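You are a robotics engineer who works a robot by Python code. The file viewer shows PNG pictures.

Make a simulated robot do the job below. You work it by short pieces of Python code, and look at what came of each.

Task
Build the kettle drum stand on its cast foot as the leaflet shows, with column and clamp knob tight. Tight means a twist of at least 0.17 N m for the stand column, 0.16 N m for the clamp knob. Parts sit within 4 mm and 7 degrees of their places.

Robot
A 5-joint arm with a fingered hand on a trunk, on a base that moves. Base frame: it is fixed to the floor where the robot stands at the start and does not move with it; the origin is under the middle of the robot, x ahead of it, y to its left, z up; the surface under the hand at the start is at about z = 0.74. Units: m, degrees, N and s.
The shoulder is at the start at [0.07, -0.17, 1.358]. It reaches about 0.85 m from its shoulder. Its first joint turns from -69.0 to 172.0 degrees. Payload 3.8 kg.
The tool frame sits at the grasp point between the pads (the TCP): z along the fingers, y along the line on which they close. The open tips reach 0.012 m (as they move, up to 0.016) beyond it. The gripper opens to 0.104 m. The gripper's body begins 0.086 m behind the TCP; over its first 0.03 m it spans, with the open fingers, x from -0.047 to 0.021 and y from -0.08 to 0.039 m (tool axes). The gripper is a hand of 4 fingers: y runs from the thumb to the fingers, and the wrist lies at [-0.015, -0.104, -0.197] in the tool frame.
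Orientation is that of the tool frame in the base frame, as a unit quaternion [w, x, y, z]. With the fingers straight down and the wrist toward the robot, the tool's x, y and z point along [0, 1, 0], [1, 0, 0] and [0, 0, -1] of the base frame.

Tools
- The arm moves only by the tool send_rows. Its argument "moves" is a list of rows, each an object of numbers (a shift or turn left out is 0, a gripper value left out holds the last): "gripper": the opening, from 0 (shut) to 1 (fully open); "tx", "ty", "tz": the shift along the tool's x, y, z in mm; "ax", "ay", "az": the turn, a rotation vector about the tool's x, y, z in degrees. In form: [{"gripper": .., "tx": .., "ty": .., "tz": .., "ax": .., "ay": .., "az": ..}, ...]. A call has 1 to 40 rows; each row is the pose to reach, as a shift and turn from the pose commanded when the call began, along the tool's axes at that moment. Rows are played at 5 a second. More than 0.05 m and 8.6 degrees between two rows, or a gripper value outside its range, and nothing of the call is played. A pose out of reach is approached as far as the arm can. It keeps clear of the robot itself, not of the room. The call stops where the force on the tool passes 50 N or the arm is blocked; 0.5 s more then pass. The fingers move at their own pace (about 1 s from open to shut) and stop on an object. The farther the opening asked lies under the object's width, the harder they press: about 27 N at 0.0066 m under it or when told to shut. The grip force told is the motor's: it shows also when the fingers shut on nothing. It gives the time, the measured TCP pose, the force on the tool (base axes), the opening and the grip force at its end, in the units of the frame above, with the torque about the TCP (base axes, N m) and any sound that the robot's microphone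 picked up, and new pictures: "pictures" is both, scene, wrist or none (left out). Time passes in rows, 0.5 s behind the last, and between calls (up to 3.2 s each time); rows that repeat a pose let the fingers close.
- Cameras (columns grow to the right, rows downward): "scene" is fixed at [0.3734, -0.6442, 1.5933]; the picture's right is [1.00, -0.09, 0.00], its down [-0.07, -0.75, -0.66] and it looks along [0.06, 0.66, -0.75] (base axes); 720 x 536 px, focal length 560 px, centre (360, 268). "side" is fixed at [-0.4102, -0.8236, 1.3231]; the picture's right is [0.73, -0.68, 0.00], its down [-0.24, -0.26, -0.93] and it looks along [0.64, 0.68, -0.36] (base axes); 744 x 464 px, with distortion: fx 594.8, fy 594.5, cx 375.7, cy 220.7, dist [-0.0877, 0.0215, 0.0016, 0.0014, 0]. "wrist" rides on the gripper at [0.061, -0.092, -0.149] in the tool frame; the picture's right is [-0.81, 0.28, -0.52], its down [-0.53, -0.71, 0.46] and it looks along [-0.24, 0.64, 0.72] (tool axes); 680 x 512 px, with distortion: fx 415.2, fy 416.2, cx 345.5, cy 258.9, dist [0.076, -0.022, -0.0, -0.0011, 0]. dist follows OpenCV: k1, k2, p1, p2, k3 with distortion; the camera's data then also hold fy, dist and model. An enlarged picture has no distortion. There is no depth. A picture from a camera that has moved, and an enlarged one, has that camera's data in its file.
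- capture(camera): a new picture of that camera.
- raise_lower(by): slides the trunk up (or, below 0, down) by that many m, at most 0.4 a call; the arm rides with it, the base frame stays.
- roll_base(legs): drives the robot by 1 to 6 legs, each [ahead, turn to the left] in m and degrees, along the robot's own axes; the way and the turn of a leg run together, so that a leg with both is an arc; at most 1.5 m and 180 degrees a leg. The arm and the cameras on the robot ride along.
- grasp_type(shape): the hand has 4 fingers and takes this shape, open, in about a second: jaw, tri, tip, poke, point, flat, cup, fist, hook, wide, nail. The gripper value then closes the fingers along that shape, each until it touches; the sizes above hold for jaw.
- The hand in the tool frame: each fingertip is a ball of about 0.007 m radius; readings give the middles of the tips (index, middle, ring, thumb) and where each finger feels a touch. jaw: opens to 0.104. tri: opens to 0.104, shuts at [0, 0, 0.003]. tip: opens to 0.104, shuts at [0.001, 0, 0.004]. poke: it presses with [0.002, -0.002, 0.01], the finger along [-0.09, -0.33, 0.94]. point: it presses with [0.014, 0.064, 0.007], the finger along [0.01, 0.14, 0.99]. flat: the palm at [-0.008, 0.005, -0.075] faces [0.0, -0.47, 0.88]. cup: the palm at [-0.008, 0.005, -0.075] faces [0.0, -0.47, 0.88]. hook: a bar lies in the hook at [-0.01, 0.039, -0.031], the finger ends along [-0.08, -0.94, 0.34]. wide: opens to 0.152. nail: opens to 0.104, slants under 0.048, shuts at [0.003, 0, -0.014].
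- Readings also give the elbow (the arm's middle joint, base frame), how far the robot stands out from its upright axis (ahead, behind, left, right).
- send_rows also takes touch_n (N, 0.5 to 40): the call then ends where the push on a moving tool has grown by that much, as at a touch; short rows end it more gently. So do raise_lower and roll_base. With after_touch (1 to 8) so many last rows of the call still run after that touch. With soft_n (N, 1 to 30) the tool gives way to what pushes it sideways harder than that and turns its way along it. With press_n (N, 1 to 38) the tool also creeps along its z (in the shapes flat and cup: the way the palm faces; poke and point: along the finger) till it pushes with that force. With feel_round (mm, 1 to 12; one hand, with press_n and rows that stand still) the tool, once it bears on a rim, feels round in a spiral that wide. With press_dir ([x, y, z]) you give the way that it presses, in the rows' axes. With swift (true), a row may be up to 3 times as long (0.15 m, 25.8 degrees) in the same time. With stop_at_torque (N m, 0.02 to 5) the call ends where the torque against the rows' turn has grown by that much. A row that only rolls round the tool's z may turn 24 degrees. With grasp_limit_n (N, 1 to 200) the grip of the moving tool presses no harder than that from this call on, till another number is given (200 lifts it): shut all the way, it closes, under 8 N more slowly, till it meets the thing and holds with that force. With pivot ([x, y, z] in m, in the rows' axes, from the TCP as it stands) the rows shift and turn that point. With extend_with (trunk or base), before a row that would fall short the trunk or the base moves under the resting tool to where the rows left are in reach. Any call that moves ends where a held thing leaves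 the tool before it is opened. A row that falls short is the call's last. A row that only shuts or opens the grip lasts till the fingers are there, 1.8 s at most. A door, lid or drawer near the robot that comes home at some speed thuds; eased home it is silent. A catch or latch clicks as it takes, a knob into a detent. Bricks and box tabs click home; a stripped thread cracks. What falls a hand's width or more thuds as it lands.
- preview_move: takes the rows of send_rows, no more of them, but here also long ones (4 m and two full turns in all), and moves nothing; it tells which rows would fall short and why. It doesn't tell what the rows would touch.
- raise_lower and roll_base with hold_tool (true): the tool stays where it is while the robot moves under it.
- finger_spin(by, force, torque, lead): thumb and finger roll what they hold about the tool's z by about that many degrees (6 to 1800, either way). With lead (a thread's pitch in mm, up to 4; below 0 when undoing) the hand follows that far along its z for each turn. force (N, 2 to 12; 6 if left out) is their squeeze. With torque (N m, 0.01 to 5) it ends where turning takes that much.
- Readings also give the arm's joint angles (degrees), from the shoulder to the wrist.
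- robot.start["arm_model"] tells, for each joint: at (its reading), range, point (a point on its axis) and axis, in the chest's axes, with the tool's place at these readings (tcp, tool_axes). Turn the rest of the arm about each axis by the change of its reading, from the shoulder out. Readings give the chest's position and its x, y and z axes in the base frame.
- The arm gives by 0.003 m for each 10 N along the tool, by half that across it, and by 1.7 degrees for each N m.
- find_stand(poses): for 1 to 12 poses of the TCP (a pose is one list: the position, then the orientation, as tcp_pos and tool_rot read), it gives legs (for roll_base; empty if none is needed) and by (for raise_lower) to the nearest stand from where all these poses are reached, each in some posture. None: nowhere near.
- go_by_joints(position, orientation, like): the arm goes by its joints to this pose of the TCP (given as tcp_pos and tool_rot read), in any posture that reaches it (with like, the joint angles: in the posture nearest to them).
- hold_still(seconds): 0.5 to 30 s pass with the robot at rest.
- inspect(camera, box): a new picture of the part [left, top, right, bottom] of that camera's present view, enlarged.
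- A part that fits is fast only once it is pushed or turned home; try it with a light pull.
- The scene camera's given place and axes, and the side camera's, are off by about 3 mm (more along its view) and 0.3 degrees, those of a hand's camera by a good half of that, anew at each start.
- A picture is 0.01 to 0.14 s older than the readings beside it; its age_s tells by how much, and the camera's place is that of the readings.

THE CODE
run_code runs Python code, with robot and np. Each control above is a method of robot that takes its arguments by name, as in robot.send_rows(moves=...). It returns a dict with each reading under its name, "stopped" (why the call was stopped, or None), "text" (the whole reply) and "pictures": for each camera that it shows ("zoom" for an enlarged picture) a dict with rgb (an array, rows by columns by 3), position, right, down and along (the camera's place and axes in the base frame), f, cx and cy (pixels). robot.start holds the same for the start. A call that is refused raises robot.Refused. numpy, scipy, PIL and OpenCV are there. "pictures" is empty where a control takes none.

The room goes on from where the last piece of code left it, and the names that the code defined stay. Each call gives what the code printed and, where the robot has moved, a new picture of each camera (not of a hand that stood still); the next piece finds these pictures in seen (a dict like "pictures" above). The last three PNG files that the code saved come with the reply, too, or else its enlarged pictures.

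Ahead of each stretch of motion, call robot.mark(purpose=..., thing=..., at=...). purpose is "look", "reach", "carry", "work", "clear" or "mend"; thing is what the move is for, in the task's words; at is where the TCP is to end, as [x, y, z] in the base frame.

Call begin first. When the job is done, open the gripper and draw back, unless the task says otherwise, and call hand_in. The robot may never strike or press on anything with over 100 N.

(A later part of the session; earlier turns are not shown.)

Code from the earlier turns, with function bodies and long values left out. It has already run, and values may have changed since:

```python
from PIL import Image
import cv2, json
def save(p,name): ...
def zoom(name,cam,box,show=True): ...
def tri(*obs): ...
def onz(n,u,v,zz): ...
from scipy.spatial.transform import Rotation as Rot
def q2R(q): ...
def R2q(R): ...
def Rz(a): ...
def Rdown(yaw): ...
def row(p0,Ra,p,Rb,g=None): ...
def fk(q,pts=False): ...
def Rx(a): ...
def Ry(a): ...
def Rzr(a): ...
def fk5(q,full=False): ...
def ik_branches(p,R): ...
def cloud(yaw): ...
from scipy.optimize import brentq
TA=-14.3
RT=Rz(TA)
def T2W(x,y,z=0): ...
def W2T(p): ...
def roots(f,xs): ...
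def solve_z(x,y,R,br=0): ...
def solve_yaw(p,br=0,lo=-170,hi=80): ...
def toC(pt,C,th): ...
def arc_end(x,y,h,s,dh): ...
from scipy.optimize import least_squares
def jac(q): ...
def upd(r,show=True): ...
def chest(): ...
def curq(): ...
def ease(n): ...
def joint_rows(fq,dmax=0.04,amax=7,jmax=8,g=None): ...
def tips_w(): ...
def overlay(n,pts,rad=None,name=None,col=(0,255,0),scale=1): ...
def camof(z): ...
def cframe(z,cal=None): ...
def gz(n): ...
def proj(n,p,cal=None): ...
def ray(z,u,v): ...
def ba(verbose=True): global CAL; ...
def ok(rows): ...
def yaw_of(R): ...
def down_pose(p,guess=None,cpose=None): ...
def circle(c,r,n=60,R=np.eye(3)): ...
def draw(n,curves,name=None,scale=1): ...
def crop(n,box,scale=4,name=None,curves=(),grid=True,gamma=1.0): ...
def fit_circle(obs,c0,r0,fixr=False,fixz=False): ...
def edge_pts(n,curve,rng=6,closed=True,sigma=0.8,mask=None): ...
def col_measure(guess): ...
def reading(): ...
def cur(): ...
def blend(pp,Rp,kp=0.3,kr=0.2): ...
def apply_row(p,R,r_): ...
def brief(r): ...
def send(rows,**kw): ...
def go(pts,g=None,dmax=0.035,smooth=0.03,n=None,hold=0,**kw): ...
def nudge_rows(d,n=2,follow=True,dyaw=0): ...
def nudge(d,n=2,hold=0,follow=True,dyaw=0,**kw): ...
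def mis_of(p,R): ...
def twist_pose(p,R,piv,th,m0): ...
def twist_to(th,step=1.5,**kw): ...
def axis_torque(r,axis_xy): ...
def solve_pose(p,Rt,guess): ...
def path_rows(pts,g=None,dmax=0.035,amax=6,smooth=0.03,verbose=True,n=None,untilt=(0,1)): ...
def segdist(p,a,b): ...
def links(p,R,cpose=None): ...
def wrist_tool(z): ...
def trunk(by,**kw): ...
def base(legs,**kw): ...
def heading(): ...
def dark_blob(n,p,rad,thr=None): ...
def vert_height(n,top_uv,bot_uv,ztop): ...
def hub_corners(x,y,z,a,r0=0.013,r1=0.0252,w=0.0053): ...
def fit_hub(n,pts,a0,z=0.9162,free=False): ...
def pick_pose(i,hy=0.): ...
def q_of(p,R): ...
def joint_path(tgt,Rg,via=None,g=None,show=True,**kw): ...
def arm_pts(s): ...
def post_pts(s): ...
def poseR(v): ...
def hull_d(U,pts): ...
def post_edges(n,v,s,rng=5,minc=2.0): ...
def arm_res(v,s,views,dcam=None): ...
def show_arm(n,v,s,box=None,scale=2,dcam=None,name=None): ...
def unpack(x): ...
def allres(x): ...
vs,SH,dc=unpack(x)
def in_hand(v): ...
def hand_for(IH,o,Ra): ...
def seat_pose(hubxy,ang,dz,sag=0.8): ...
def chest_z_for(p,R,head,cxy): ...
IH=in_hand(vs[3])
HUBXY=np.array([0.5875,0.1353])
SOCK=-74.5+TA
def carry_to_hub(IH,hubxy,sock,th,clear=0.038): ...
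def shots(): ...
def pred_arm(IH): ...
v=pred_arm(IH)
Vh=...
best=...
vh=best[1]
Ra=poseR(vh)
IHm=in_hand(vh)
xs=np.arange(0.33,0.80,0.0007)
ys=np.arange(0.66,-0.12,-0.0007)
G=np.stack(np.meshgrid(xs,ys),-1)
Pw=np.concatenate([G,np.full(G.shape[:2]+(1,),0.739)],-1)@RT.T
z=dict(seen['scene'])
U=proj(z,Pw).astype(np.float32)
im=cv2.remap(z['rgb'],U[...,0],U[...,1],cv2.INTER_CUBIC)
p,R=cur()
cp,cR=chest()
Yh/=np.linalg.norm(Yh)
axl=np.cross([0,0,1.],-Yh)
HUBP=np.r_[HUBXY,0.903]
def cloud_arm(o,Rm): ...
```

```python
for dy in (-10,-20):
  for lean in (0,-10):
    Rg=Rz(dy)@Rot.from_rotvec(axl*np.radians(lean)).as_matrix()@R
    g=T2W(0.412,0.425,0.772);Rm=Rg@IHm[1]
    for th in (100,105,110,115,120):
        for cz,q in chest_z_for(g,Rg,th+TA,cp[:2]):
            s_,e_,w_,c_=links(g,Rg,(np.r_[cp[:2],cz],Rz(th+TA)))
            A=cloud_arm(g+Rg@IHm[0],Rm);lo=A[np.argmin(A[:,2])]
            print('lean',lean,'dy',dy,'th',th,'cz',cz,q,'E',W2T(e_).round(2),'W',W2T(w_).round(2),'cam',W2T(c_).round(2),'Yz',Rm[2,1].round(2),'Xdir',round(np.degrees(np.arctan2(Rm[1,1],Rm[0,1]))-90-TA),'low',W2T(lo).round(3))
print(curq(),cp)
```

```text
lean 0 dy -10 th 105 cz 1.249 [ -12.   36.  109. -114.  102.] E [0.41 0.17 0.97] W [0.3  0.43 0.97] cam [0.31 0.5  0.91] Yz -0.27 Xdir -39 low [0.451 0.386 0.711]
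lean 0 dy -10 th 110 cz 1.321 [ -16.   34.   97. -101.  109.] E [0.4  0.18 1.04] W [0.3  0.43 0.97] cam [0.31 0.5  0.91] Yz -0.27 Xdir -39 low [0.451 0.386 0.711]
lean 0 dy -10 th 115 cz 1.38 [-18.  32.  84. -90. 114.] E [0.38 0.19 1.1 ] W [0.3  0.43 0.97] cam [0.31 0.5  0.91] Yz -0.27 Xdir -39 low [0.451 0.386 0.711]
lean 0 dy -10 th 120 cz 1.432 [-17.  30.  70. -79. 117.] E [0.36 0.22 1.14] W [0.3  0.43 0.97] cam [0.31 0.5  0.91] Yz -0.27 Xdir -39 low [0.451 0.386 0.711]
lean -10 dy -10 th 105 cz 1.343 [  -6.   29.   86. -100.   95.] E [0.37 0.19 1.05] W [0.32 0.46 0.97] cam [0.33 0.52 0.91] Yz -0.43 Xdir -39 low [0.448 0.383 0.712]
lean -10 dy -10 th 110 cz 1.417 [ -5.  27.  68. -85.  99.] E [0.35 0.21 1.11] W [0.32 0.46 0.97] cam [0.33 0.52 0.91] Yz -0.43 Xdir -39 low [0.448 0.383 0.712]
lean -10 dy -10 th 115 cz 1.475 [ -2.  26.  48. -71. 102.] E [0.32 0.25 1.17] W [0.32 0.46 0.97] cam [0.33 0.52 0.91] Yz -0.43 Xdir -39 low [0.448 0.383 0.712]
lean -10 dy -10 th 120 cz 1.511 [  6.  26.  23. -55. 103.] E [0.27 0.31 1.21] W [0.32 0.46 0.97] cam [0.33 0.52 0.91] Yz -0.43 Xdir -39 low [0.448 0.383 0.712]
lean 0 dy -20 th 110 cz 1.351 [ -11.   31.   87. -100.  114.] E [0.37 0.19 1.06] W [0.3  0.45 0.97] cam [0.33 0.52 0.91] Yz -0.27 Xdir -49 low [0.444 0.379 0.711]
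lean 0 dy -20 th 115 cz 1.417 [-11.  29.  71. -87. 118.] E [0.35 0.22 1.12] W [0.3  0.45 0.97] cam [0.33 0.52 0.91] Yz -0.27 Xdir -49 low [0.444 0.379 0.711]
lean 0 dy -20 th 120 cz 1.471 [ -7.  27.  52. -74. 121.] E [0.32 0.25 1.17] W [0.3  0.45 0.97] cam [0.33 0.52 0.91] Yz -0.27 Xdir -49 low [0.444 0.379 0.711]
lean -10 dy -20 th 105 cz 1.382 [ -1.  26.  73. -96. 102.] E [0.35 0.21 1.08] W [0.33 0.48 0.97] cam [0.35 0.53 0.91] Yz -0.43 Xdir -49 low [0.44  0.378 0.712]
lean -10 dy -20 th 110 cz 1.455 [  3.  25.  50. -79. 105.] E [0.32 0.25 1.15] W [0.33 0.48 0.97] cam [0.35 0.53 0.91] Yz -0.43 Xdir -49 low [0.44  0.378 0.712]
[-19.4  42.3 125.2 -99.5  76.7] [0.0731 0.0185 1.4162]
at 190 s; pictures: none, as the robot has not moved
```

```python
Rg=Rz(-10)@Rot.from_rotvec(axl*np.radians(-10)).as_matrix()@R
g=T2W(0.412,0.428,0.772)
robot.mark(purpose='mend',thing='first arm',at=g.tolist())
def held(r): return 'touch' in r['text'] and r['text'].split('touch:')[-1].split('\n')[0].count('[')>=3
r=trunk(0.025)
if held(r):
    r=base([[0,105+TA-heading()]])
if held(r):
    cp,cR=chest();cz=chest_z_for(g,Rg,heading(),cp[:2])[0][0]
    rows=joint_path(g+[0,0,cp[2]-cz],Rg,show=False,dmax=0.03,jmax=6)
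    r=send(rows)
if held(r):
    r=trunk(0.812-cur()[0][2])
    r=trunk(0.768-cur()[0][2],touch_n=3)
zoom('m1_w','wrist',[190,250,490,476]);zoom('m1_sc','scene',[335,130,475,234])
```

```text
t 190.8 stopped: None | tcp [0.5874 0.0993 1.0137] yaw -1.8 z-axis [ 0.024 -0.146 -0.989] F [0.0, 0.1, -0.7] T [-0.01, 0.0, 0.01] w 0.0 gf 25.0
    fingertips: [[0.0099, 0.0109, 0.0062], [-0.01, -0.0051, -0.0033], [-0.0248, -0.0038, -0.065], [0.0002, -0.0019, 0.0023]]
    touch: [[0.0075, 0.0094, 0.0037], -, -, [0.0014, -0.0011, 0.0017]]
    joint angles: [-19.3, 42.4, 0.0, 125.4, 0.0, -100.0, 76.7]
t 192.8 stopped: None | tcp [0.4747 0.3487 1.0144] yaw 28.6 z-axis [ 0.095 -0.113 -0.989] F [0.5, -0.7, -0.5] T [-0.01, -0.01, 0.02] w 0.0 gf 24.7
    fingertips: [[0.0099, 0.0109, 0.0062], [-0.01, -0.0051, -0.0033], [-0.0248, -0.0038, -0.065], [0.0002, -0.0019, 0.0023]]
    touch: [[0.009, 0.0087, 0.0042], -, -, [0.0012, -0.0009, 0.0005]]
    joint angles: [-19.2, 42.3, 0.0, 125.4, 0.0, -100.0, 76.6]
chest [0.0727 0.0173 1.4392] heading(table) 105.47463384569407
t 195.1 stopped: None | tcp [0.5041 0.3117 0.8644] yaw -12.4 z-axis [-0.136 -0.246 -0.96 ] F [0.3, -0.1, -1.0] T [-0.01, 0.04, 0.0] w 0.0 gf 25.0
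    fingertips: [[0.0099, 0.0109, 0.0062], [-0.01, -0.0051, -0.0033], [-0.0248, -0.0038, -0.065], [0.0002, -0.0019, 0.0023]]
    touch: [[0.0089, 0.0085, 0.0043], -, -, [0.0009, -0.0005, 0.0016]]
    joint angles: [-5.6, 29.1, 0.0, 84.9, 0.0, -99.6, 95.3]
t 196.2 stopped: None | tcp [0.5035 0.311  0.8136] yaw -12.2 z-axis [-0.139 -0.249 -0.959] F [0.0, -0.6, -0.8] T [0.03, 0.01, -0.02] w 0.0 gf 25.2
    fingertips: [[0.0111, 0.0103, 0.0047], [-0.0097, -0.0061, -0.0032], [-0.0248, -0.0038, -0.065], [0.0015, -0.0028, 0.0012]]
    touch: [[0.0079, 0.009, 0.0041], -, -, [0.0021, -0.0011, 0.001]]
    joint angles: [-5.6, 29.0, 0.0, 84.7, 0.0, -99.3, 95.0]
t 199.5 stopped: None | tcp [0.5054 0.3134 0.7703] yaw -12.2 z-axis [-0.139 -0.252 -0.958] F [0.7, 0.7, 0.3] T [-0.09, 0.0, 0.05] w 0.0 gf 25.1
    fingertips: [[0.0111, 0.0103, 0.0047], [-0.0097, -0.0061, -0.0032], [-0.0248, -0.0038, -0.065], [0.0007, -0.003, 0.0017]]
    touch: [[0.0089, 0.0072, 0.0035], -, -, [0.0024, -0.0002, 0.0014]]
    joint angles: [-5.5, 29.0, 0.0, 84.4, 0.0, -99.2, 94.9]
at 200 s; pictures: scene, wrist, side, m1_w.png, m1_sc.png
```

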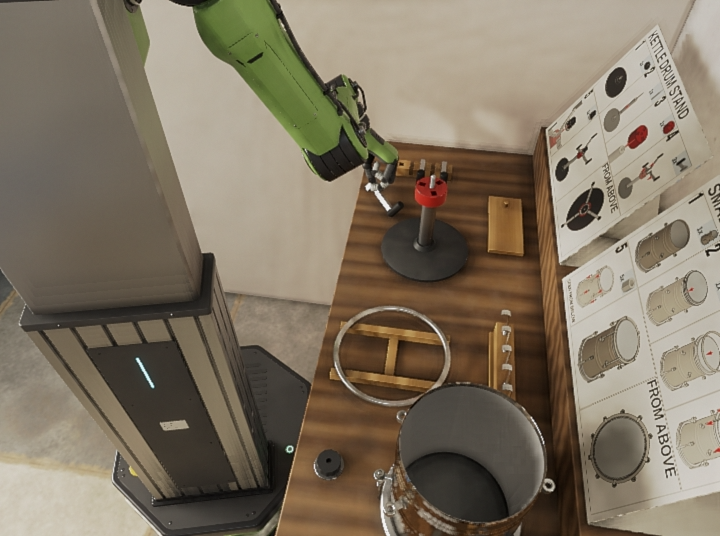

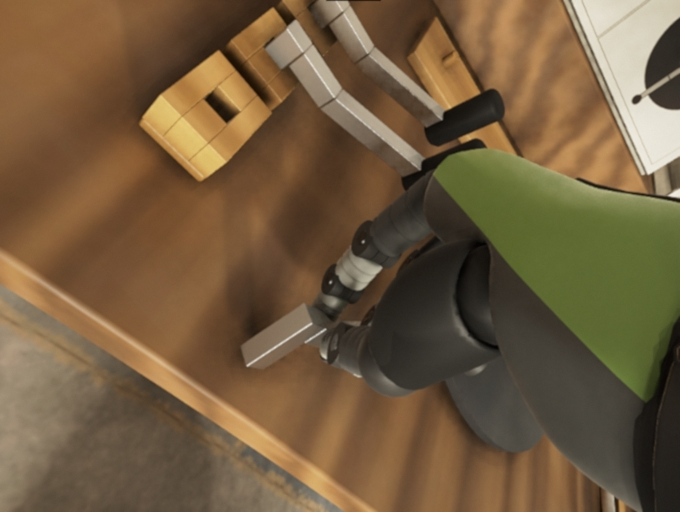

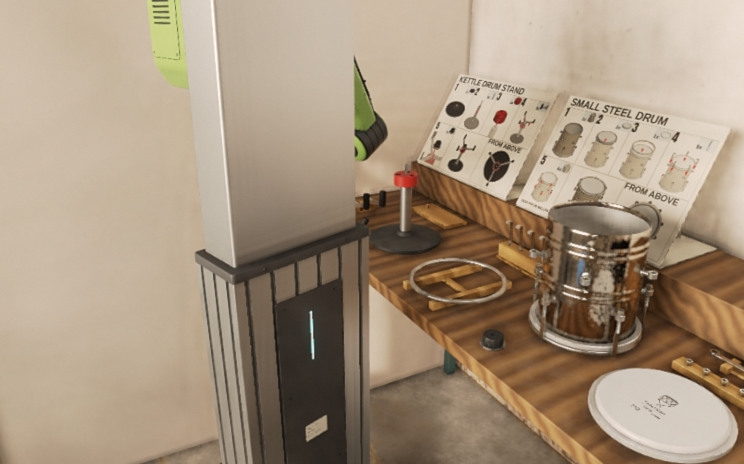

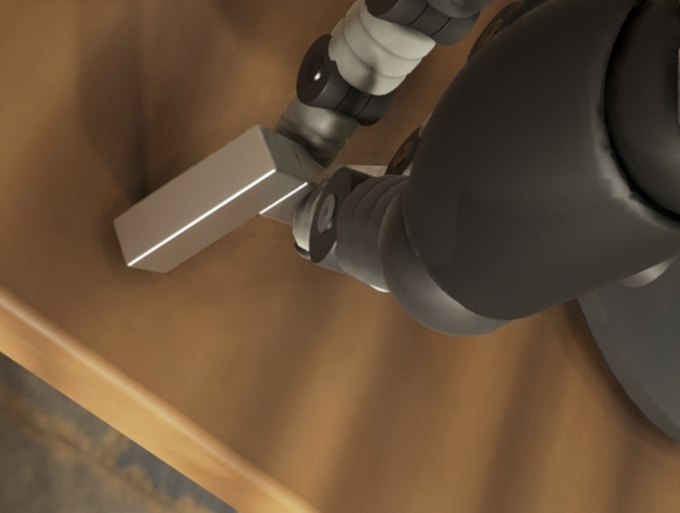

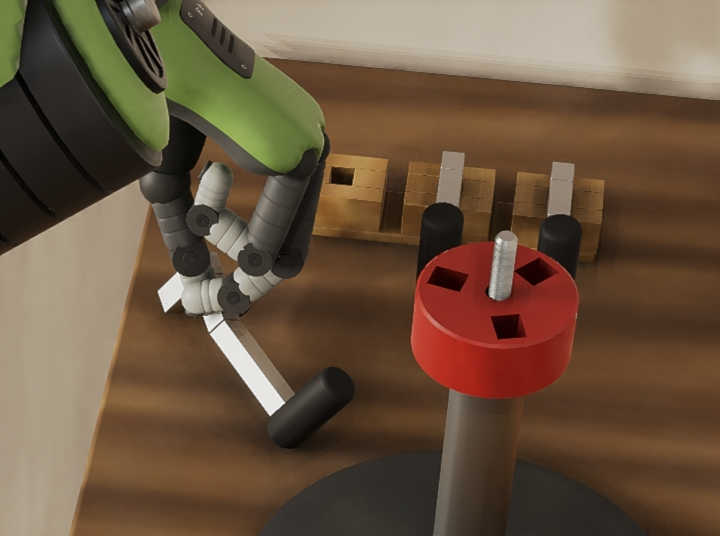

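```python
SC6=np.array([.001,.001,.001,1,1,1])
def fit_arm(views,v0,wn=(),auto=(),rngs=(8,4,2.5),minc=1.5,verbose=True,prior=None):
    x=np.r_[v0/SC6,0,0,0]
    def res(y):
        dc={n:y[6:]*0.001 for n in wn}
        return np.r_[arm_res(y[:6]*SC6,SH,views,dc),y[6:]/1.0,(prior(y[:6]*SC6) if prior else [])]
    x=least_squares(res,x,loss='soft_l1').x
    for rng in (rngs if auto else ()):
        for n in auto:
            vv=x[:6]*SC6
            if n in wn: vv[:3]+=x[6:]*0.001
            views[n]['post']=post_edges(n,vv,SH,rng,minc)
        so=least_squares(res,x,loss='soft_l1');x=so.x
    v=x[:6]*SC6;dc={n:x[6:]*0.001 for n in wn}
    if verbose: print('arm(table)',W2T(v[:3]),'dir',round(v[3]-TA,2),'sag',round(v[4],2),'roll',round(v[5],2),'wrist offs',x[6:].round(1),'rms',np.sqrt(np.mean(res(x)**2)).round(2))
    return v,dc
Vm={'m1_w':dict(pts={'tbr':(259,125),'tbl':(275,170),'bbr':(113,221),'bbl':(128,266),'bsl':(163,273),'tsl':(307,184),'usl':(260,214)}),
    'm1_sc':dict(post=[(335,366),(355,388),(345,405),(290,448),(267,427),(300,392),(320,425)])}
vm,dc=fit_arm(Vm,np.r_[T2W(0.408,0.44,0.775),TA-50,22,-24],wn=['m1_w'],auto=['m1_sc'])
Rm=poseR(vm);print('Y',RT.T@Rm[:,1],'X',RT.T@Rm[:,0])
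A=arm_pts(SH)
for k in ('bsl','bsr','bbr'): print(k,W2T(Rm@A[k]+vm[:3]))
PPw=post_pts(SH)@Rm.T+vm[:3];print('post low',W2T(PPw[np.argmin(PPw[:,2])]))
p,R=cur();print(W2T(p));print('touch in arm frame',[Rm.T@(p+R@np.array(t)-vm[:3]) for t in ([0.0089,0.0075,0.0037],[0.002,-0.0005,0.0014])])
print('tips in arm frame',[Rm.T@(t-vm[:3]) for t in tips_w()])
show_arm('m1_w',vm,SH,[60,60,460,360],2,dc);show_arm('m1_sc',vm,SH,[120,200,400,480],3,dc)
```

```text
arm(table) [0.4111 0.4477 0.7727] dir -62.64 sag 21.09 roll -27.44 wrist offs [-0.9 -0.4 -0.5] rms 0.9
Y [ 0.712   0.5552 -0.43  ] X [ 0.4288 -0.8286 -0.3598]
bsl [0.392  0.4426 0.7456]
bsr [0.3989 0.4479 0.7415]
bbr [0.3939 0.4575 0.7457]
post low [0.4586 0.3728 0.741 ]
[0.4118 0.4275 0.7687]
touch in arm frame [array([ 0.0173,  0.0029, -0.0038]), array([ 0.0176, -0.0079, -0.0035])]
tips in arm frame [array([ 0.0174,  0.0066, -0.004 ]), array([ 0.0212, -0.0202,  0.0013]), array([-0.0004, -0.0405,  0.0577]), array([ 0.0176, -0.0105, -0.0046])]
at 200 s; pictures: m1_w_a.png, m1_sc_a.png
```

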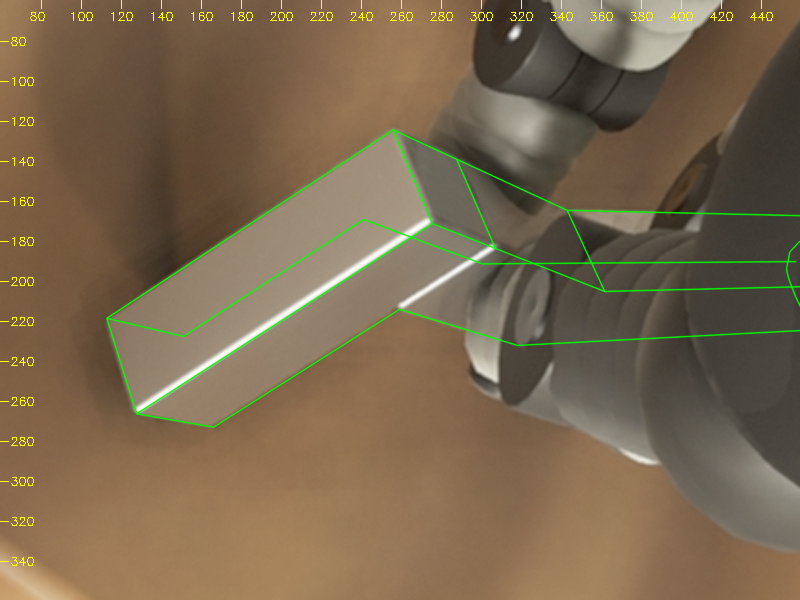

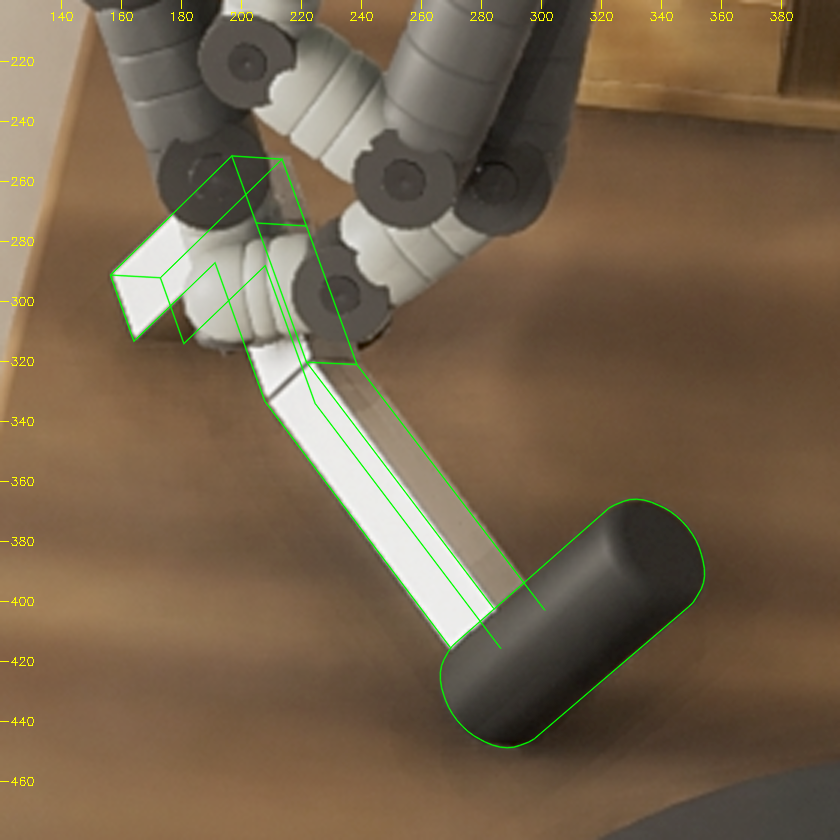

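```python
p,R=cur();m0=mis_of(p,R)[0];print('mis now',m0)
a_=Rm@A['bsr']+vm[:3];b_=PPw[np.argmin(PPw[:,2])];b_[2]=a_[2]
axs=(b_-a_)/np.linalg.norm(b_-a_)
pin=vm[:3]+Rm@np.array([0.0175,0,-0.004])
full=brentq(lambda t:(Rot.from_rotvec(axs*np.radians(t)).as_matrix()@Rm)[2,1],-45,45);print(full)
def erect_pose(t,ph,yw):
    Q=Rot.from_rotvec(axs*np.radians(t)).as_matrix()
    pn,Rn,pc,Ra_=a_+Q@(p-a_),Q@R,a_+Q@(pin-a_),Q@Rm
    Q2=Rot.from_rotvec(Ra_[:,1]*np.radians(ph)).as_matrix();pn,Rn=pc+Q2@(pn-pc),Q2@Rn
    Q3=Rz(yw);return b_+Q3@(pn-b_),Q3@Rn
for ph in (-20,-10,0,10,20):
    print(ph,[(yw,round(mis_of(*erect_pose(full,ph,yw))[0],1)) for yw in (-20,-10,0,10,20)],erect_pose(full,ph,0)[1][:,2].round(2),mis_of(*erect_pose(full,ph,0))[1].round(0))
```

```text
mis now -0.19104293484121554
25.468630852477347
-20 [(-20, np.float64(-34.9)), (-10, np.float64(-41.5)), (0, np.float64(-48.2)), (10, np.float64(-54.1)), (20, np.float64(-58.2))] [ 0.39 -0.36 -0.85] [  -0.   11.   70. -104.  109.]
-10 [(-20, np.float64(-29.6)), (-10, np.float64(-35.7)), (0, np.float64(-41.3)), (10, np.float64(-45.9)), (20, np.float64(-48.5))] [ 0.32 -0.22 -0.92] [ -5.  13.  80. -99. 109.]
0 [(-20, np.float64(-24.5)), (-10, np.float64(-29.7)), (0, np.float64(-34.1)), (10, np.float64(-37.2)), (20, np.float64(-38.6))] [ 0.26 -0.07 -0.96] [-11.  16.  87. -94. 111.]
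10 [(-20, np.float64(-19.9)), (-10, np.float64(-24.0)), (0, np.float64(-27.1)), (10, np.float64(-28.9)), (20, np.float64(-29.2))] [ 0.19  0.08 -0.98] [-16.  19.  93. -88. 115.]
20 [(-20, np.float64(-16.4)), (-10, np.float64(-19.2)), (0, np.float64(-21.0)), (10, np.float64(-21.7)), (20, np.float64(-21.2))] [ 0.12  0.24 -0.96] [-21.  23.  97. -80. 121.]
at 200 s; pictures: none, as the robot has not moved
```

```python
cp,cR=chest()
for ph in (0,10):
  for yw in (-30,-15,0):
    pn,Rn=erect_pose(full,ph,yw)
    out=[]
    for th in (105,115,125,135,145):
        for cz,q in chest_z_for(pn,Rn,th+TA,cp[:2]):
            s_,e_,w_,c_=links(pn,Rn,(np.r_[cp[:2],cz],Rz(th+TA)));out.append((th,float(cz),q.tolist(),W2T(e_).round(2).tolist()))
    print(ph,yw,'yaw',round(yaw_of(Rn)-TA),RT.T@Rn[:,2].round(2),out)
print('regrasp')
for hy in (38,25,10):
    g=T2W(0.432,0.407,0.758)
    print(hy,[(th,[(float(a),b.tolist()) for a,b in chest_z_for(g,Rdown(hy+TA),th+TA,cp[:2])]) for th in (85,95,105,115)])
```

```text
0 -30 yaw -29 [ 0.231  -0.1372 -0.96  ] [(115, 1.3089, [-7.0, 34.0, 79.0, -114.0, 135.0], [0.36, 0.25, 1.03]), (125, 1.4319, [1.0, 29.0, 37.0, -84.0, 141.0], [0.28, 0.31, 1.14])]
0 -15 yaw -14 [ 0.2575 -0.0789 -0.96  ] [(125, 1.3649, [-20.0, 33.0, 78.0, -99.0, 139.0], [0.36, 0.24, 1.09]), (135, 1.4579, [-12.0, 28.0, 42.0, -75.0, 144.0], [0.28, 0.29, 1.16])]
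0 0 yaw 1 [ 0.2692 -0.0036 -0.96  ] [(125, 1.2889, [-35.0, 41.0, 105.0, -106.0, 137.0], [0.42, 0.22, 1.06]), (135, 1.3699, [-36.0, 34.0, 85.0, -91.0, 144.0], [0.37, 0.24, 1.13]), (145, 1.4439, [-31.0, 28.0, 60.0, -74.0, 149.0], [0.3, 0.27, 1.17])]
10 -30 yaw -31 [ 0.2084  0.0325 -0.98  ] [(115, 1.3446, [-11.0, 32.0, 79.0, -103.0, 144.0], [0.37, 0.23, 1.06]), (125, 1.4556, [-4.0, 28.0, 40.0, -75.0, 150.0], [0.29, 0.29, 1.16])]
10 -15 yaw -16 [ 0.1864  0.0785 -0.98  ] [(115, 1.2776, [-22.0, 38.0, 103.0, -109.0, 139.0], [0.41, 0.19, 1.02]), (125, 1.3846, [-24.0, 33.0, 79.0, -89.0, 147.0], [0.37, 0.22, 1.11]), (135, 1.4696, [-18.0, 28.0, 48.0, -68.0, 152.0], [0.29, 0.27, 1.18])]
10 0 yaw -1 [ 0.1644  0.1245 -0.98  ] [(115, 1.2296, [-33.0, 45.0, 120.0, -109.0, 136.0], [0.45, 0.18, 1.01]), (125, 1.3096, [-39.0, 41.0, 105.0, -95.0, 146.0], [0.43, 0.2, 1.09]), (135, 1.3746, [-41.0, 35.0, 89.0, -82.0, 154.0], [0.39, 0.23, 1.15]), (145, 1.4346, [-39.0, 29.0, 69.0, -69.0, 159.0], [0.34, 0.26, 1.19])]
regrasp
38 [(85, [(1.148, [-7.0, 31.0, 128.0, -98.0, 57.0])]), (95, [(1.233, [-23.0, 40.0, 119.0, -81.0, 78.0])]), (105, [(1.272, [-37.0, 48.0, 113.0, -72.0, 98.0])]), (115, [(1.285, [-52.0, 56.0, 111.0, -66.0, 121.0])])]
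25 [(85, []), (95, [(1.2, [-18.0, 39.0, 123.0, -96.0, 85.0])]), (105, [(1.275, [-31.0, 43.0, 112.0, -82.0, 103.0])]), (115, [(1.322, [-40.0, 45.0, 103.0, -72.0, 117.0])])]
10 [(85, []), (95, [(1.165, [-11.0, 38.0, 125.0, -113.0, 93.0])]), (105, [(1.281, [-25.0, 39.0, 108.0, -92.0, 109.0])]), (115, [(1.358, [-31.0, 37.0, 93.0, -77.0, 120.0])])]
at 200 s; pictures: none, as the robot has not moved
```

```python
p,R=cur()
Rta=Rm.T@R;print('tool axes in arm frame\n',Rta)
def bar_dist(q):
    """distance of a point (arm frame) from the bar's surface"""
    def box(q,lo,hi): d=np.maximum(np.maximum(lo-q,q-hi),0);return np.linalg.norm(d) if d.any() else -np.min(np.minimum(q-lo,hi-q))
    d1=box(q,np.array([-SH['a'],-SH['w'],-SH['h']]),np.array([SH['Xb'],SH['w'],0]))
    an=np.arctan(SH['sl']);q2=Ry(an)@(q-[SH['Xb'],0,0])
    d2=box(q2,np.array([0,-SH['w'],-SH['h']]),np.array([0.056,SH['w'],0]))
    return min(d1,d2)
for y_ in (0.008,0.012,0.016,0.02,0.025,0.03,0.04):
    s_=''
    for nm,t in (('idx',[0.008,y_,0.004]),('mid',[-0.009,y_,0.004]),('thumb',[0.0,-y_-0.001,0.003])):
        q=Rm.T@(p+R@np.array(t)-vm[:3]);s_+=f' {nm} {(q*1000).round(1)} d={bar_dist(q)*1000:.1f}'
    print(y_,s_)
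```

```text
tool axes in arm frame
 [[-0.723   0.4277  0.5425]
 [ 0.6086  0.7659  0.2073]
 [-0.3268  0.48   -0.8141]]
0.008  idx [18.3  2.8 -3.5] d=-2.0 mid [30.6 -7.5  2. ] d=3.1 thumb [ 16.3 -15.3  -8.3] d=10.4
0.012  idx [20.   5.9 -1.6] d=1.1 mid [32.3 -4.4  3.9] d=2.8 thumb [ 14.6 -18.3 -10.2] d=13.5
0.016  idx [21.7  9.   0.3] d=4.1 mid [34.  -1.4  5.9] d=4.1 thumb [ 12.9 -21.4 -12.1] d=16.6
0.02  idx [23.4 12.   2.2] d=7.5 mid [35.7  1.7  7.8] d=5.3 thumb [ 11.2 -24.5 -14. ] d=19.9
0.025  idx [25.6 15.9  4.6] d=12.0 mid [37.9  5.5 10.2] d=6.9 thumb [  9.  -28.3 -16.4] d=24.1
0.03  idx [27.7 19.7  7. ] d=16.4 mid [40.   9.3 12.6] d=9.5 thumb [  6.9 -32.1 -18.8] d=28.4
0.04  idx [32.  27.3 11.8] d=24.8 mid [44.3 17.  17.4] d=16.7 thumb [  2.6 -39.8 -23.6] d=37.2
at 200 s; pictures: none, as the robot has not moved
```

```python
robot.mark(purpose='mend',thing='first arm',at=(cur()[0]+[0,0,0.045]).tolist())
r=brief(robot.send_rows(moves=[{'gripper':g_} for g_ in (0.1,0.18,0.26,0.34,0.4)]))
r=trunk(0.045)
zoom('m2_w','wrist',[170,230,470,456]);zoom('m2_sc','scene',[345,150,465,239])
```

```text
t 202.3 stopped: None | tcp [0.5047 0.3116 0.7686] yaw -12.2 z-axis [-0.139 -0.249 -0.958] F [-0.4, -0.2, 0.1] T [-0.02, -0.01, 0.0] w 0.0416 gf 0.0
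    mean force: [0.03, 0.0, 0.78]
    fingertips: [[0.0094, 0.0279, 0.0044], [-0.0087, 0.028, 0.0045], [-0.025, -0.0071, -0.0547], [-0.0001, -0.0293, 0.0024]]
    joint angles: [-5.5, 28.9, 0.0, 84.3, 0.0, -99.0, 95.0]
t 203.4 stopped: None | tcp [0.5058 0.3125 0.812 ] yaw -12.1 z-axis [-0.136 -0.249 -0.959] F [0.2, 0.2, -0.1] T [0.01, 0.04, 0.0] w 0.0416 gf 0.0
    fingertips: [[0.0094, 0.0279, 0.0044], [-0.0087, 0.028, 0.0045], [-0.025, -0.0071, -0.0547], [-0.0001, -0.0293, 0.0024]]
    joint angles: [-5.6, 29.1, 0.0, 85.0, 0.0, -99.7, 95.0]
at 203 s; pictures: scene, wrist, side, m2_w.png, m2_sc.png
```

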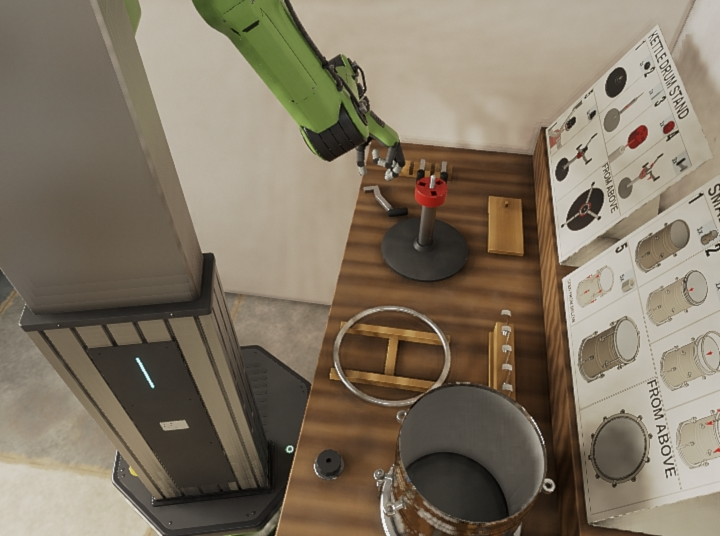

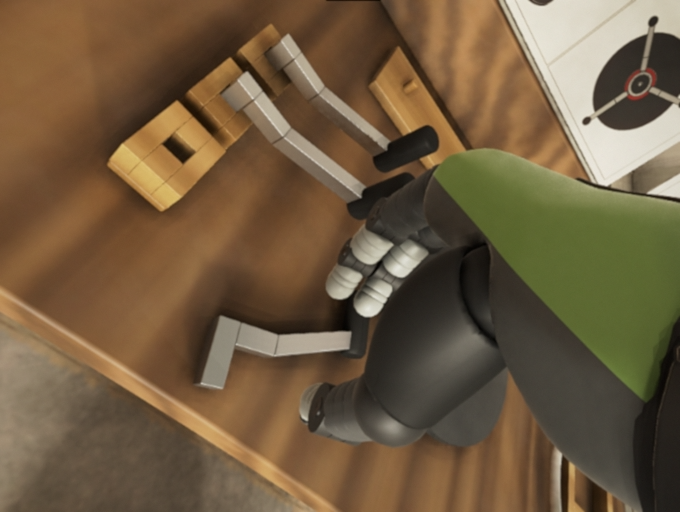

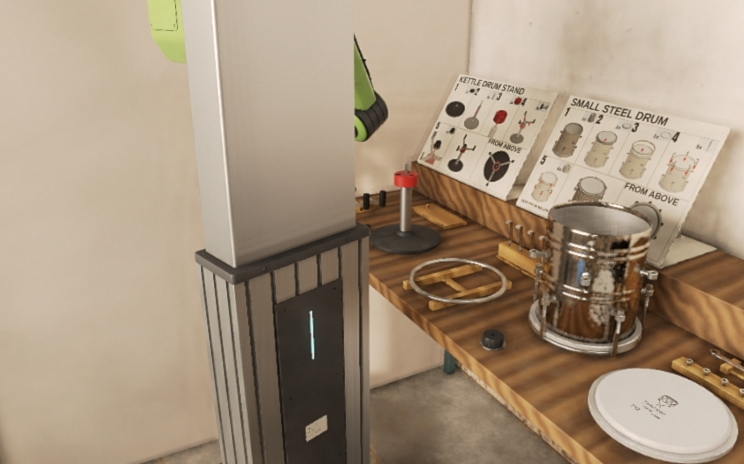

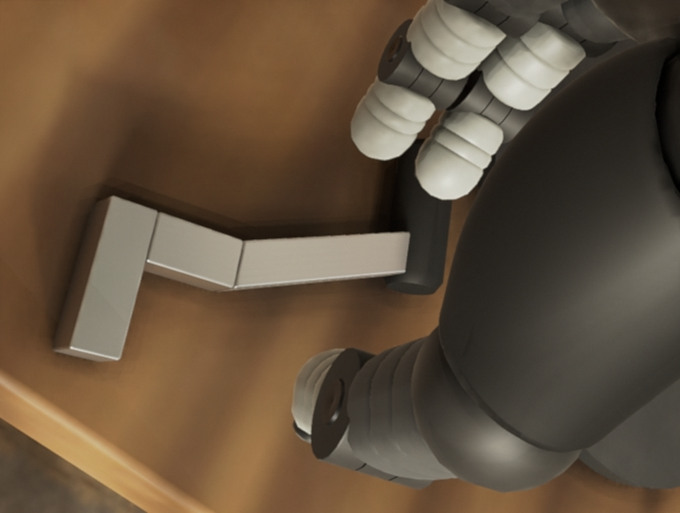

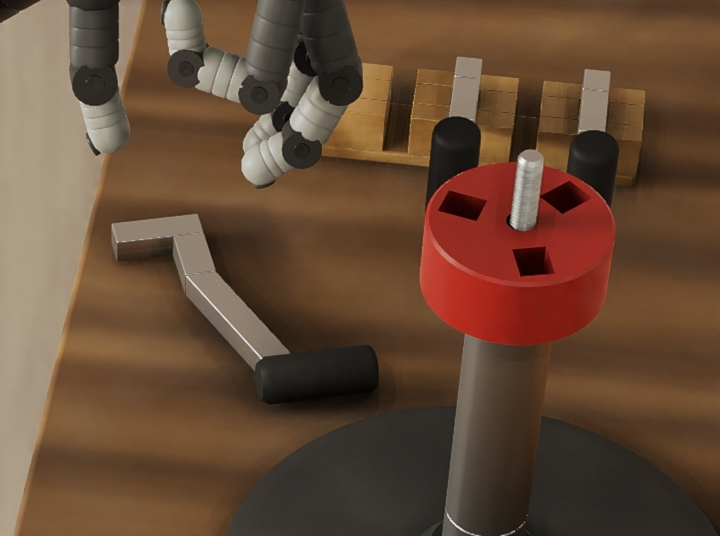

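```python
Vl={'m2_w':dict(pts={'tbl':(111.5,196),'tsl':(158,212),'usl':(148,261),'bbl':(71.5,348),'bsl':(120,359),'bbr':(54,350),'tbr':(96,203),'tkl':(243,241),'ukl':(235,288),'tjl':(409.5,232),'ujl':(406.5,271)}),
    'm2_sc':dict(pts={'tbl':(197,214),'bbl':(111.5,224),'bsl':(116,242),'usl':(174,236),'tkl':(214,271),'ukl':(186,275),'bsr':(117,260)})}
vl,dc=fit_arm(Vl,np.r_[T2W(0.42,0.465,0.746),TA-72,-2,-88],wn=['m2_w'],auto=['m2_sc'])
show_arm('m2_w',vl,SH,[30,130,470,380],2,dc);show_arm('m2_sc',vl,SH,[90,190,400,420],3,dc)
Rl=poseR(vl);AN=np.arctan(SH['sl'])
def bar_c(X): return np.array([X,0,SH['sl']*(X-SH['Xb'])-SH['h']/2])
sdir=np.array([np.cos(AN),0,np.sin(AN)]);ndir=np.array([-np.sin(AN),0,np.cos(AN)])
gc=vl[:3]+Rl@bar_c(0.051);nw=Rl@ndir;hy=np.degrees(np.arctan2(nw[1],nw[0]))
print('bar centre',W2T(gc),'hand yaw',hy-TA,'normal',nw,'section',Rl@sdir)
cp,cR=chest()
g=gc+[0,0,0.0037];Rg=Rdown(hy)
for th in (85,95,105.5):
    for cz,q in chest_z_for(g,Rg,th+TA,cp[:2]):
        s_,e_,w_,c_=links(g,Rg,(np.r_[cp[:2],cz],Rz(th+TA)));print('pick',th,cz,q,'E',W2T(e_).round(3),'W',W2T(w_).round(3),'cam',W2T(c_).round(3),'forearm-hub',round(segdist(HUBP,e_,w_),3))
IH=(Rg.T@(vl[:3]-g),Rg.T@Rl)
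ph,Rh=hand_for(IH,*seat_pose(HUBXY,SOCK,0.0));print(W2T(ph),RT.T@Rh)
def solve_z(x,y,R,br=0):
    def f(z):
        b=ik_branches(np.array([x,y,z]),R); return b[br][1] if b else None
    res=[]
    for z in roots(f,np.arange(-0.8,0.15,0.01)):
        q,m,ok_=ik_branches(np.array([x,y,z]),R)[br]
        if ok_: res.append((round(z,4),q.round(0)))
    return res
for th in (30,40,45,50,55,60,65,70,80,90):
    for cz,q in chest_z_for(ph,Rh,th+TA,cp[:2]):
        s_,e_,w_,c_=links(ph,Rh,(np.r_[cp[:2],cz],Rz(th+TA)));print('ins',th,cz,q,'E',W2T(e_).round(3),'W',W2T(w_).round(3),'cam',W2T(c_).round(3))
```

```text
arm(table) [0.4162 0.4541 0.7453] dir -71.38 sag -2.34 roll -90.26 wrist offs [-0.1 -0.2  0.7] rms 1.01
bar centre [0.4344 0.4065 0.7474] hand yaw 38.0680140276658 normal [ 0.915   0.403  -0.0179] section [ 0.4034 -0.9143  0.037 ]
pick 85 1.1461 [ -7.  31. 127. -97.  57.] E [0.415 0.067 0.853] W [0.361 0.33  0.948] cam [0.324 0.398 0.9  ] forearm-hub 0.161
pick 95 1.2281 [-24.  40. 118. -80.  78.] E [0.454 0.062 0.978] W [0.361 0.33  0.948] cam [0.324 0.398 0.9  ] forearm-hub 0.157
pick 105.5 1.2681 [-38.  48. 113. -71. 100.] E [0.487 0.106 1.072] W [0.361 0.33  0.948] cam [0.324 0.398 0.9  ] forearm-hub 0.159
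[0.5512 0.2073 0.9503] [[-0.2887 -0.1026  0.9519]
 [ 0.9024  0.303   0.3063]
 [-0.3199  0.9474  0.0051]]
at 203 s; pictures: m2_w_a.png, m2_sc_a.png
```

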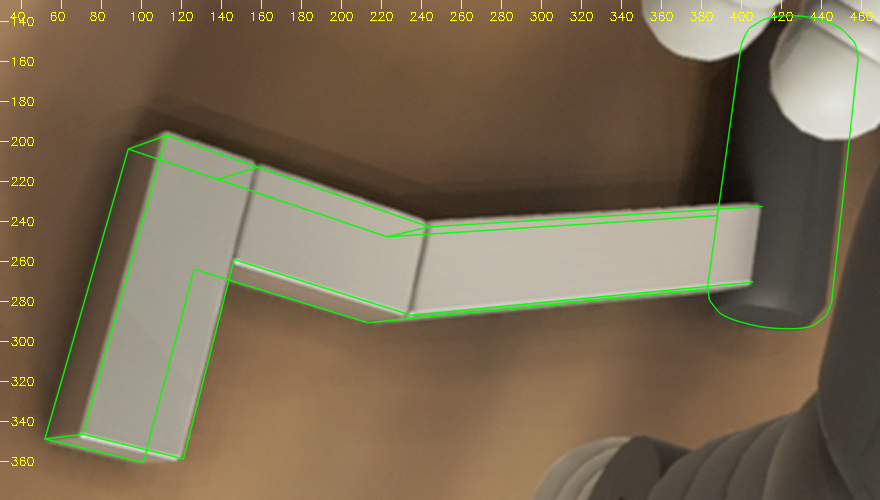

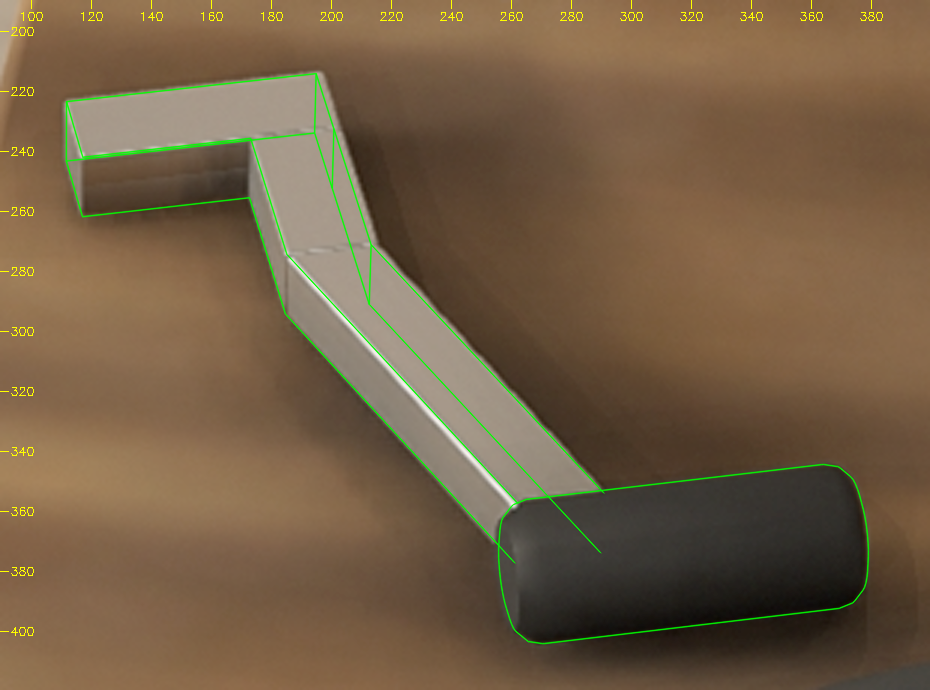

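```python
for th in (0,5,10,15,20,25,30,40,50,60):
    line=[]
    for cz in (1.0,1.1,1.2,1.3,1.4):
        b=ik_branches(Rz(-th-TA)@(ph-np.r_[cp[:2],cz]),Rz(-th-TA)@Rh)
        line.append((round(float(b[0][1]),1),b[0][2]) if b else None)
    print(th,line)
for th in np.arange(-10,31,2.5):
    for cz,q in chest_z_for(ph,Rh,th+TA,cp[:2]):
        s_,e_,w_,c_=links(ph,Rh,(np.r_[cp[:2],cz],Rz(th+TA)));print('ins',th,cz,q,'E',W2T(e_).round(3),'W',W2T(w_).round(3),'cam',W2T(c_).round(3))
```

```text
0 [None, (61.8, False), (52.1, False), (42.6, False), None]
5 [(60.6, False), (55.3, False), (46.1, False), (37.4, False), None]
10 [(53.7, False), (48.1, False), (39.7, False), (32.1, False), (22.4, True)]
15 [(45.2, False), (40.6, False), (33.2, False), (26.5, True), (19.3, True)]
20 [(36.6, False), (32.8, False), (26.4, False), (20.7, True), (15.0, True)]
25 [(27.7, False), (24.7, False), (19.4, True), (14.6, True), (10.3, True)]
30 [(18.6, False), (16.2, True), (12.1, True), (8.4, True), (5.2, True)]
40 [(-1.1, True), (-2.0, True), (-3.5, True), (-4.7, True), (-5.6, True)]
50 [(-24.5, False), (-22.6, True), (-20.2, True), (-18.4, True), (-17.1, True)]
60 [(-55.4, False), (-46.3, True), (-38.0, True), (-32.7, True), (-28.9, True)]
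at 203 s; pictures: none, as the robot has not moved
```

```python
def approach(g,Rg,th,zhover,gr,show=True):
    cp,cR=chest()
    cz=chest_z_for(g,Rg,th+TA,cp[:2])[0][0]
    rel=Rz(-(th+TA))@(g-np.r_[cp[:2],cz]);Rrel=Rz(-(th+TA))@Rg
    rows=joint_path(cp+cR@rel,cR@Rrel,show=show,g=gr)
    r=send(rows)
    if r and not r['stopped'] and abs(th+TA-heading())>1: r=base([[0,th+TA-heading()]])
    return r
robot.mark(purpose='mend',thing='first arm',at=g.tolist())
r=approach(g,Rg,90,0.775,(0.4,0.26))
p,R=cur();print(W2T(p),W2T(g))
if np.linalg.norm(p[:2]-g[:2])<0.012: r=trunk(0.772-p[2])
zoom('m3_w','wrist',[190,250,450,446]);zoom('m3_sc','scene',[345,150,465,239])
```

```text
0.0 [  -5.   29.   85. -100.   95.] [0.412 0.428 0.813] tilt 16.6 E [0.371 0.193 1.089] W [0.323 0.464 1.015]
0.12 [ -7.  30.  90. -98.  92.] [0.405 0.44  0.826] tilt 14.6 E [0.377 0.187 1.092] W [0.318 0.459 1.031]
0.25 [ -8.  31.  94. -96.  88.] [0.397 0.452 0.84 ] tilt 12.7 E [0.382 0.182 1.094] W [0.312 0.454 1.046]
0.38 [-10.  32.  99. -95.  85.] [0.388 0.462 0.855] tilt 10.8 E [0.388 0.177 1.097] W [0.306 0.447 1.062]
0.5 [-11.  32. 104. -93.  82.] [0.377 0.471 0.871] tilt 8.8 E [0.394 0.172 1.1  ] W [0.299 0.44  1.078]
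0.62 [-12.  33. 108. -92.  78.] [0.365 0.479 0.887] tilt 6.7 E [0.399 0.167 1.103] W [0.292 0.431 1.093]
0.75 [-14.  34. 113. -90.  75.] [0.352 0.485 0.905] tilt 4.6 E [0.405 0.162 1.107] W [0.286 0.421 1.109]
0.88 [-15.  35. 117. -88.  71.] [0.337 0.488 0.924] tilt 2.3 E [0.41  0.157 1.11 ] W [0.279 0.41  1.125]
code56:12: RuntimeWarning: invalid value encountered in arccos
  print(round(t,2),cs(t).round(0),f(pp),'tilt',np.degrees(np.arccos(-Rp[2,2])).round(1),'E',f(E),'W',f(W))
1.0 [-16.  36. 122. -87.  68.] [0.322 0.491 0.943] tilt nan E [0.416 0.153 1.114] W [0.272 0.398 1.14 ]
t 205.8 stopped: None | tcp [0.4335 0.3934 0.9424] yaw 39.3 z-axis [ 0.002  0.004 -1.   ] F [0.5, -0.1, -0.5] T [0.02, 0.0, -0.03] w 0.0264 gf 0.0
    fingertips: [[0.0081, 0.0204, 0.004], [-0.0092, 0.0206, 0.0043], [-0.0246, -0.0068, -0.0561], [0.0004, -0.0201, 0.0025]]
    joint angles: [-17.0, 36.0, 0.0, 122.4, 0.0, -86.1, 68.6]
t 207.2 stopped: None | tcp [0.5186 0.2896 0.9432] yaw 24.2 z-axis [ 0.005  0.004 -1.   ] F [0.0, -0.1, -0.3] T [0.0, 0.01, 0.01] w 0.0264 gf 0.1
    fingertips: [[0.0081, 0.0204, 0.004], [-0.0092, 0.0206, 0.0043], [-0.0246, -0.0068, -0.0561], [0.0004, -0.0201, 0.0025]]
    joint angles: [-17.0, 36.0, 0.0, 122.4, 0.0, -86.1, 68.7]
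chest [0.074  0.0176 1.3876] heading(table) 90.49026482455547
[0.431 0.409 0.943] [0.4344 0.4065 0.7511]
t 209.7 stopped: None | tcp [0.5173 0.2891 0.7723] yaw 24.3 z-axis [ 0.003  0.005 -1.   ] F [-0.5, 0.8, 0.9] T [0.03, -0.02, -0.01] w 0.0264 gf 0.1
    fingertips: [[0.0081, 0.0204, 0.004], [-0.0092, 0.0206, 0.0043], [-0.0246, -0.0068, -0.0561], [0.0004, -0.0201, 0.0025]]
    joint angles: [-17.1, 36.0, 0.0, 122.4, 0.0, -86.1, 68.7]
at 210 s; pictures: scene, wrist, side, m3_w.png, m3_sc.png
```

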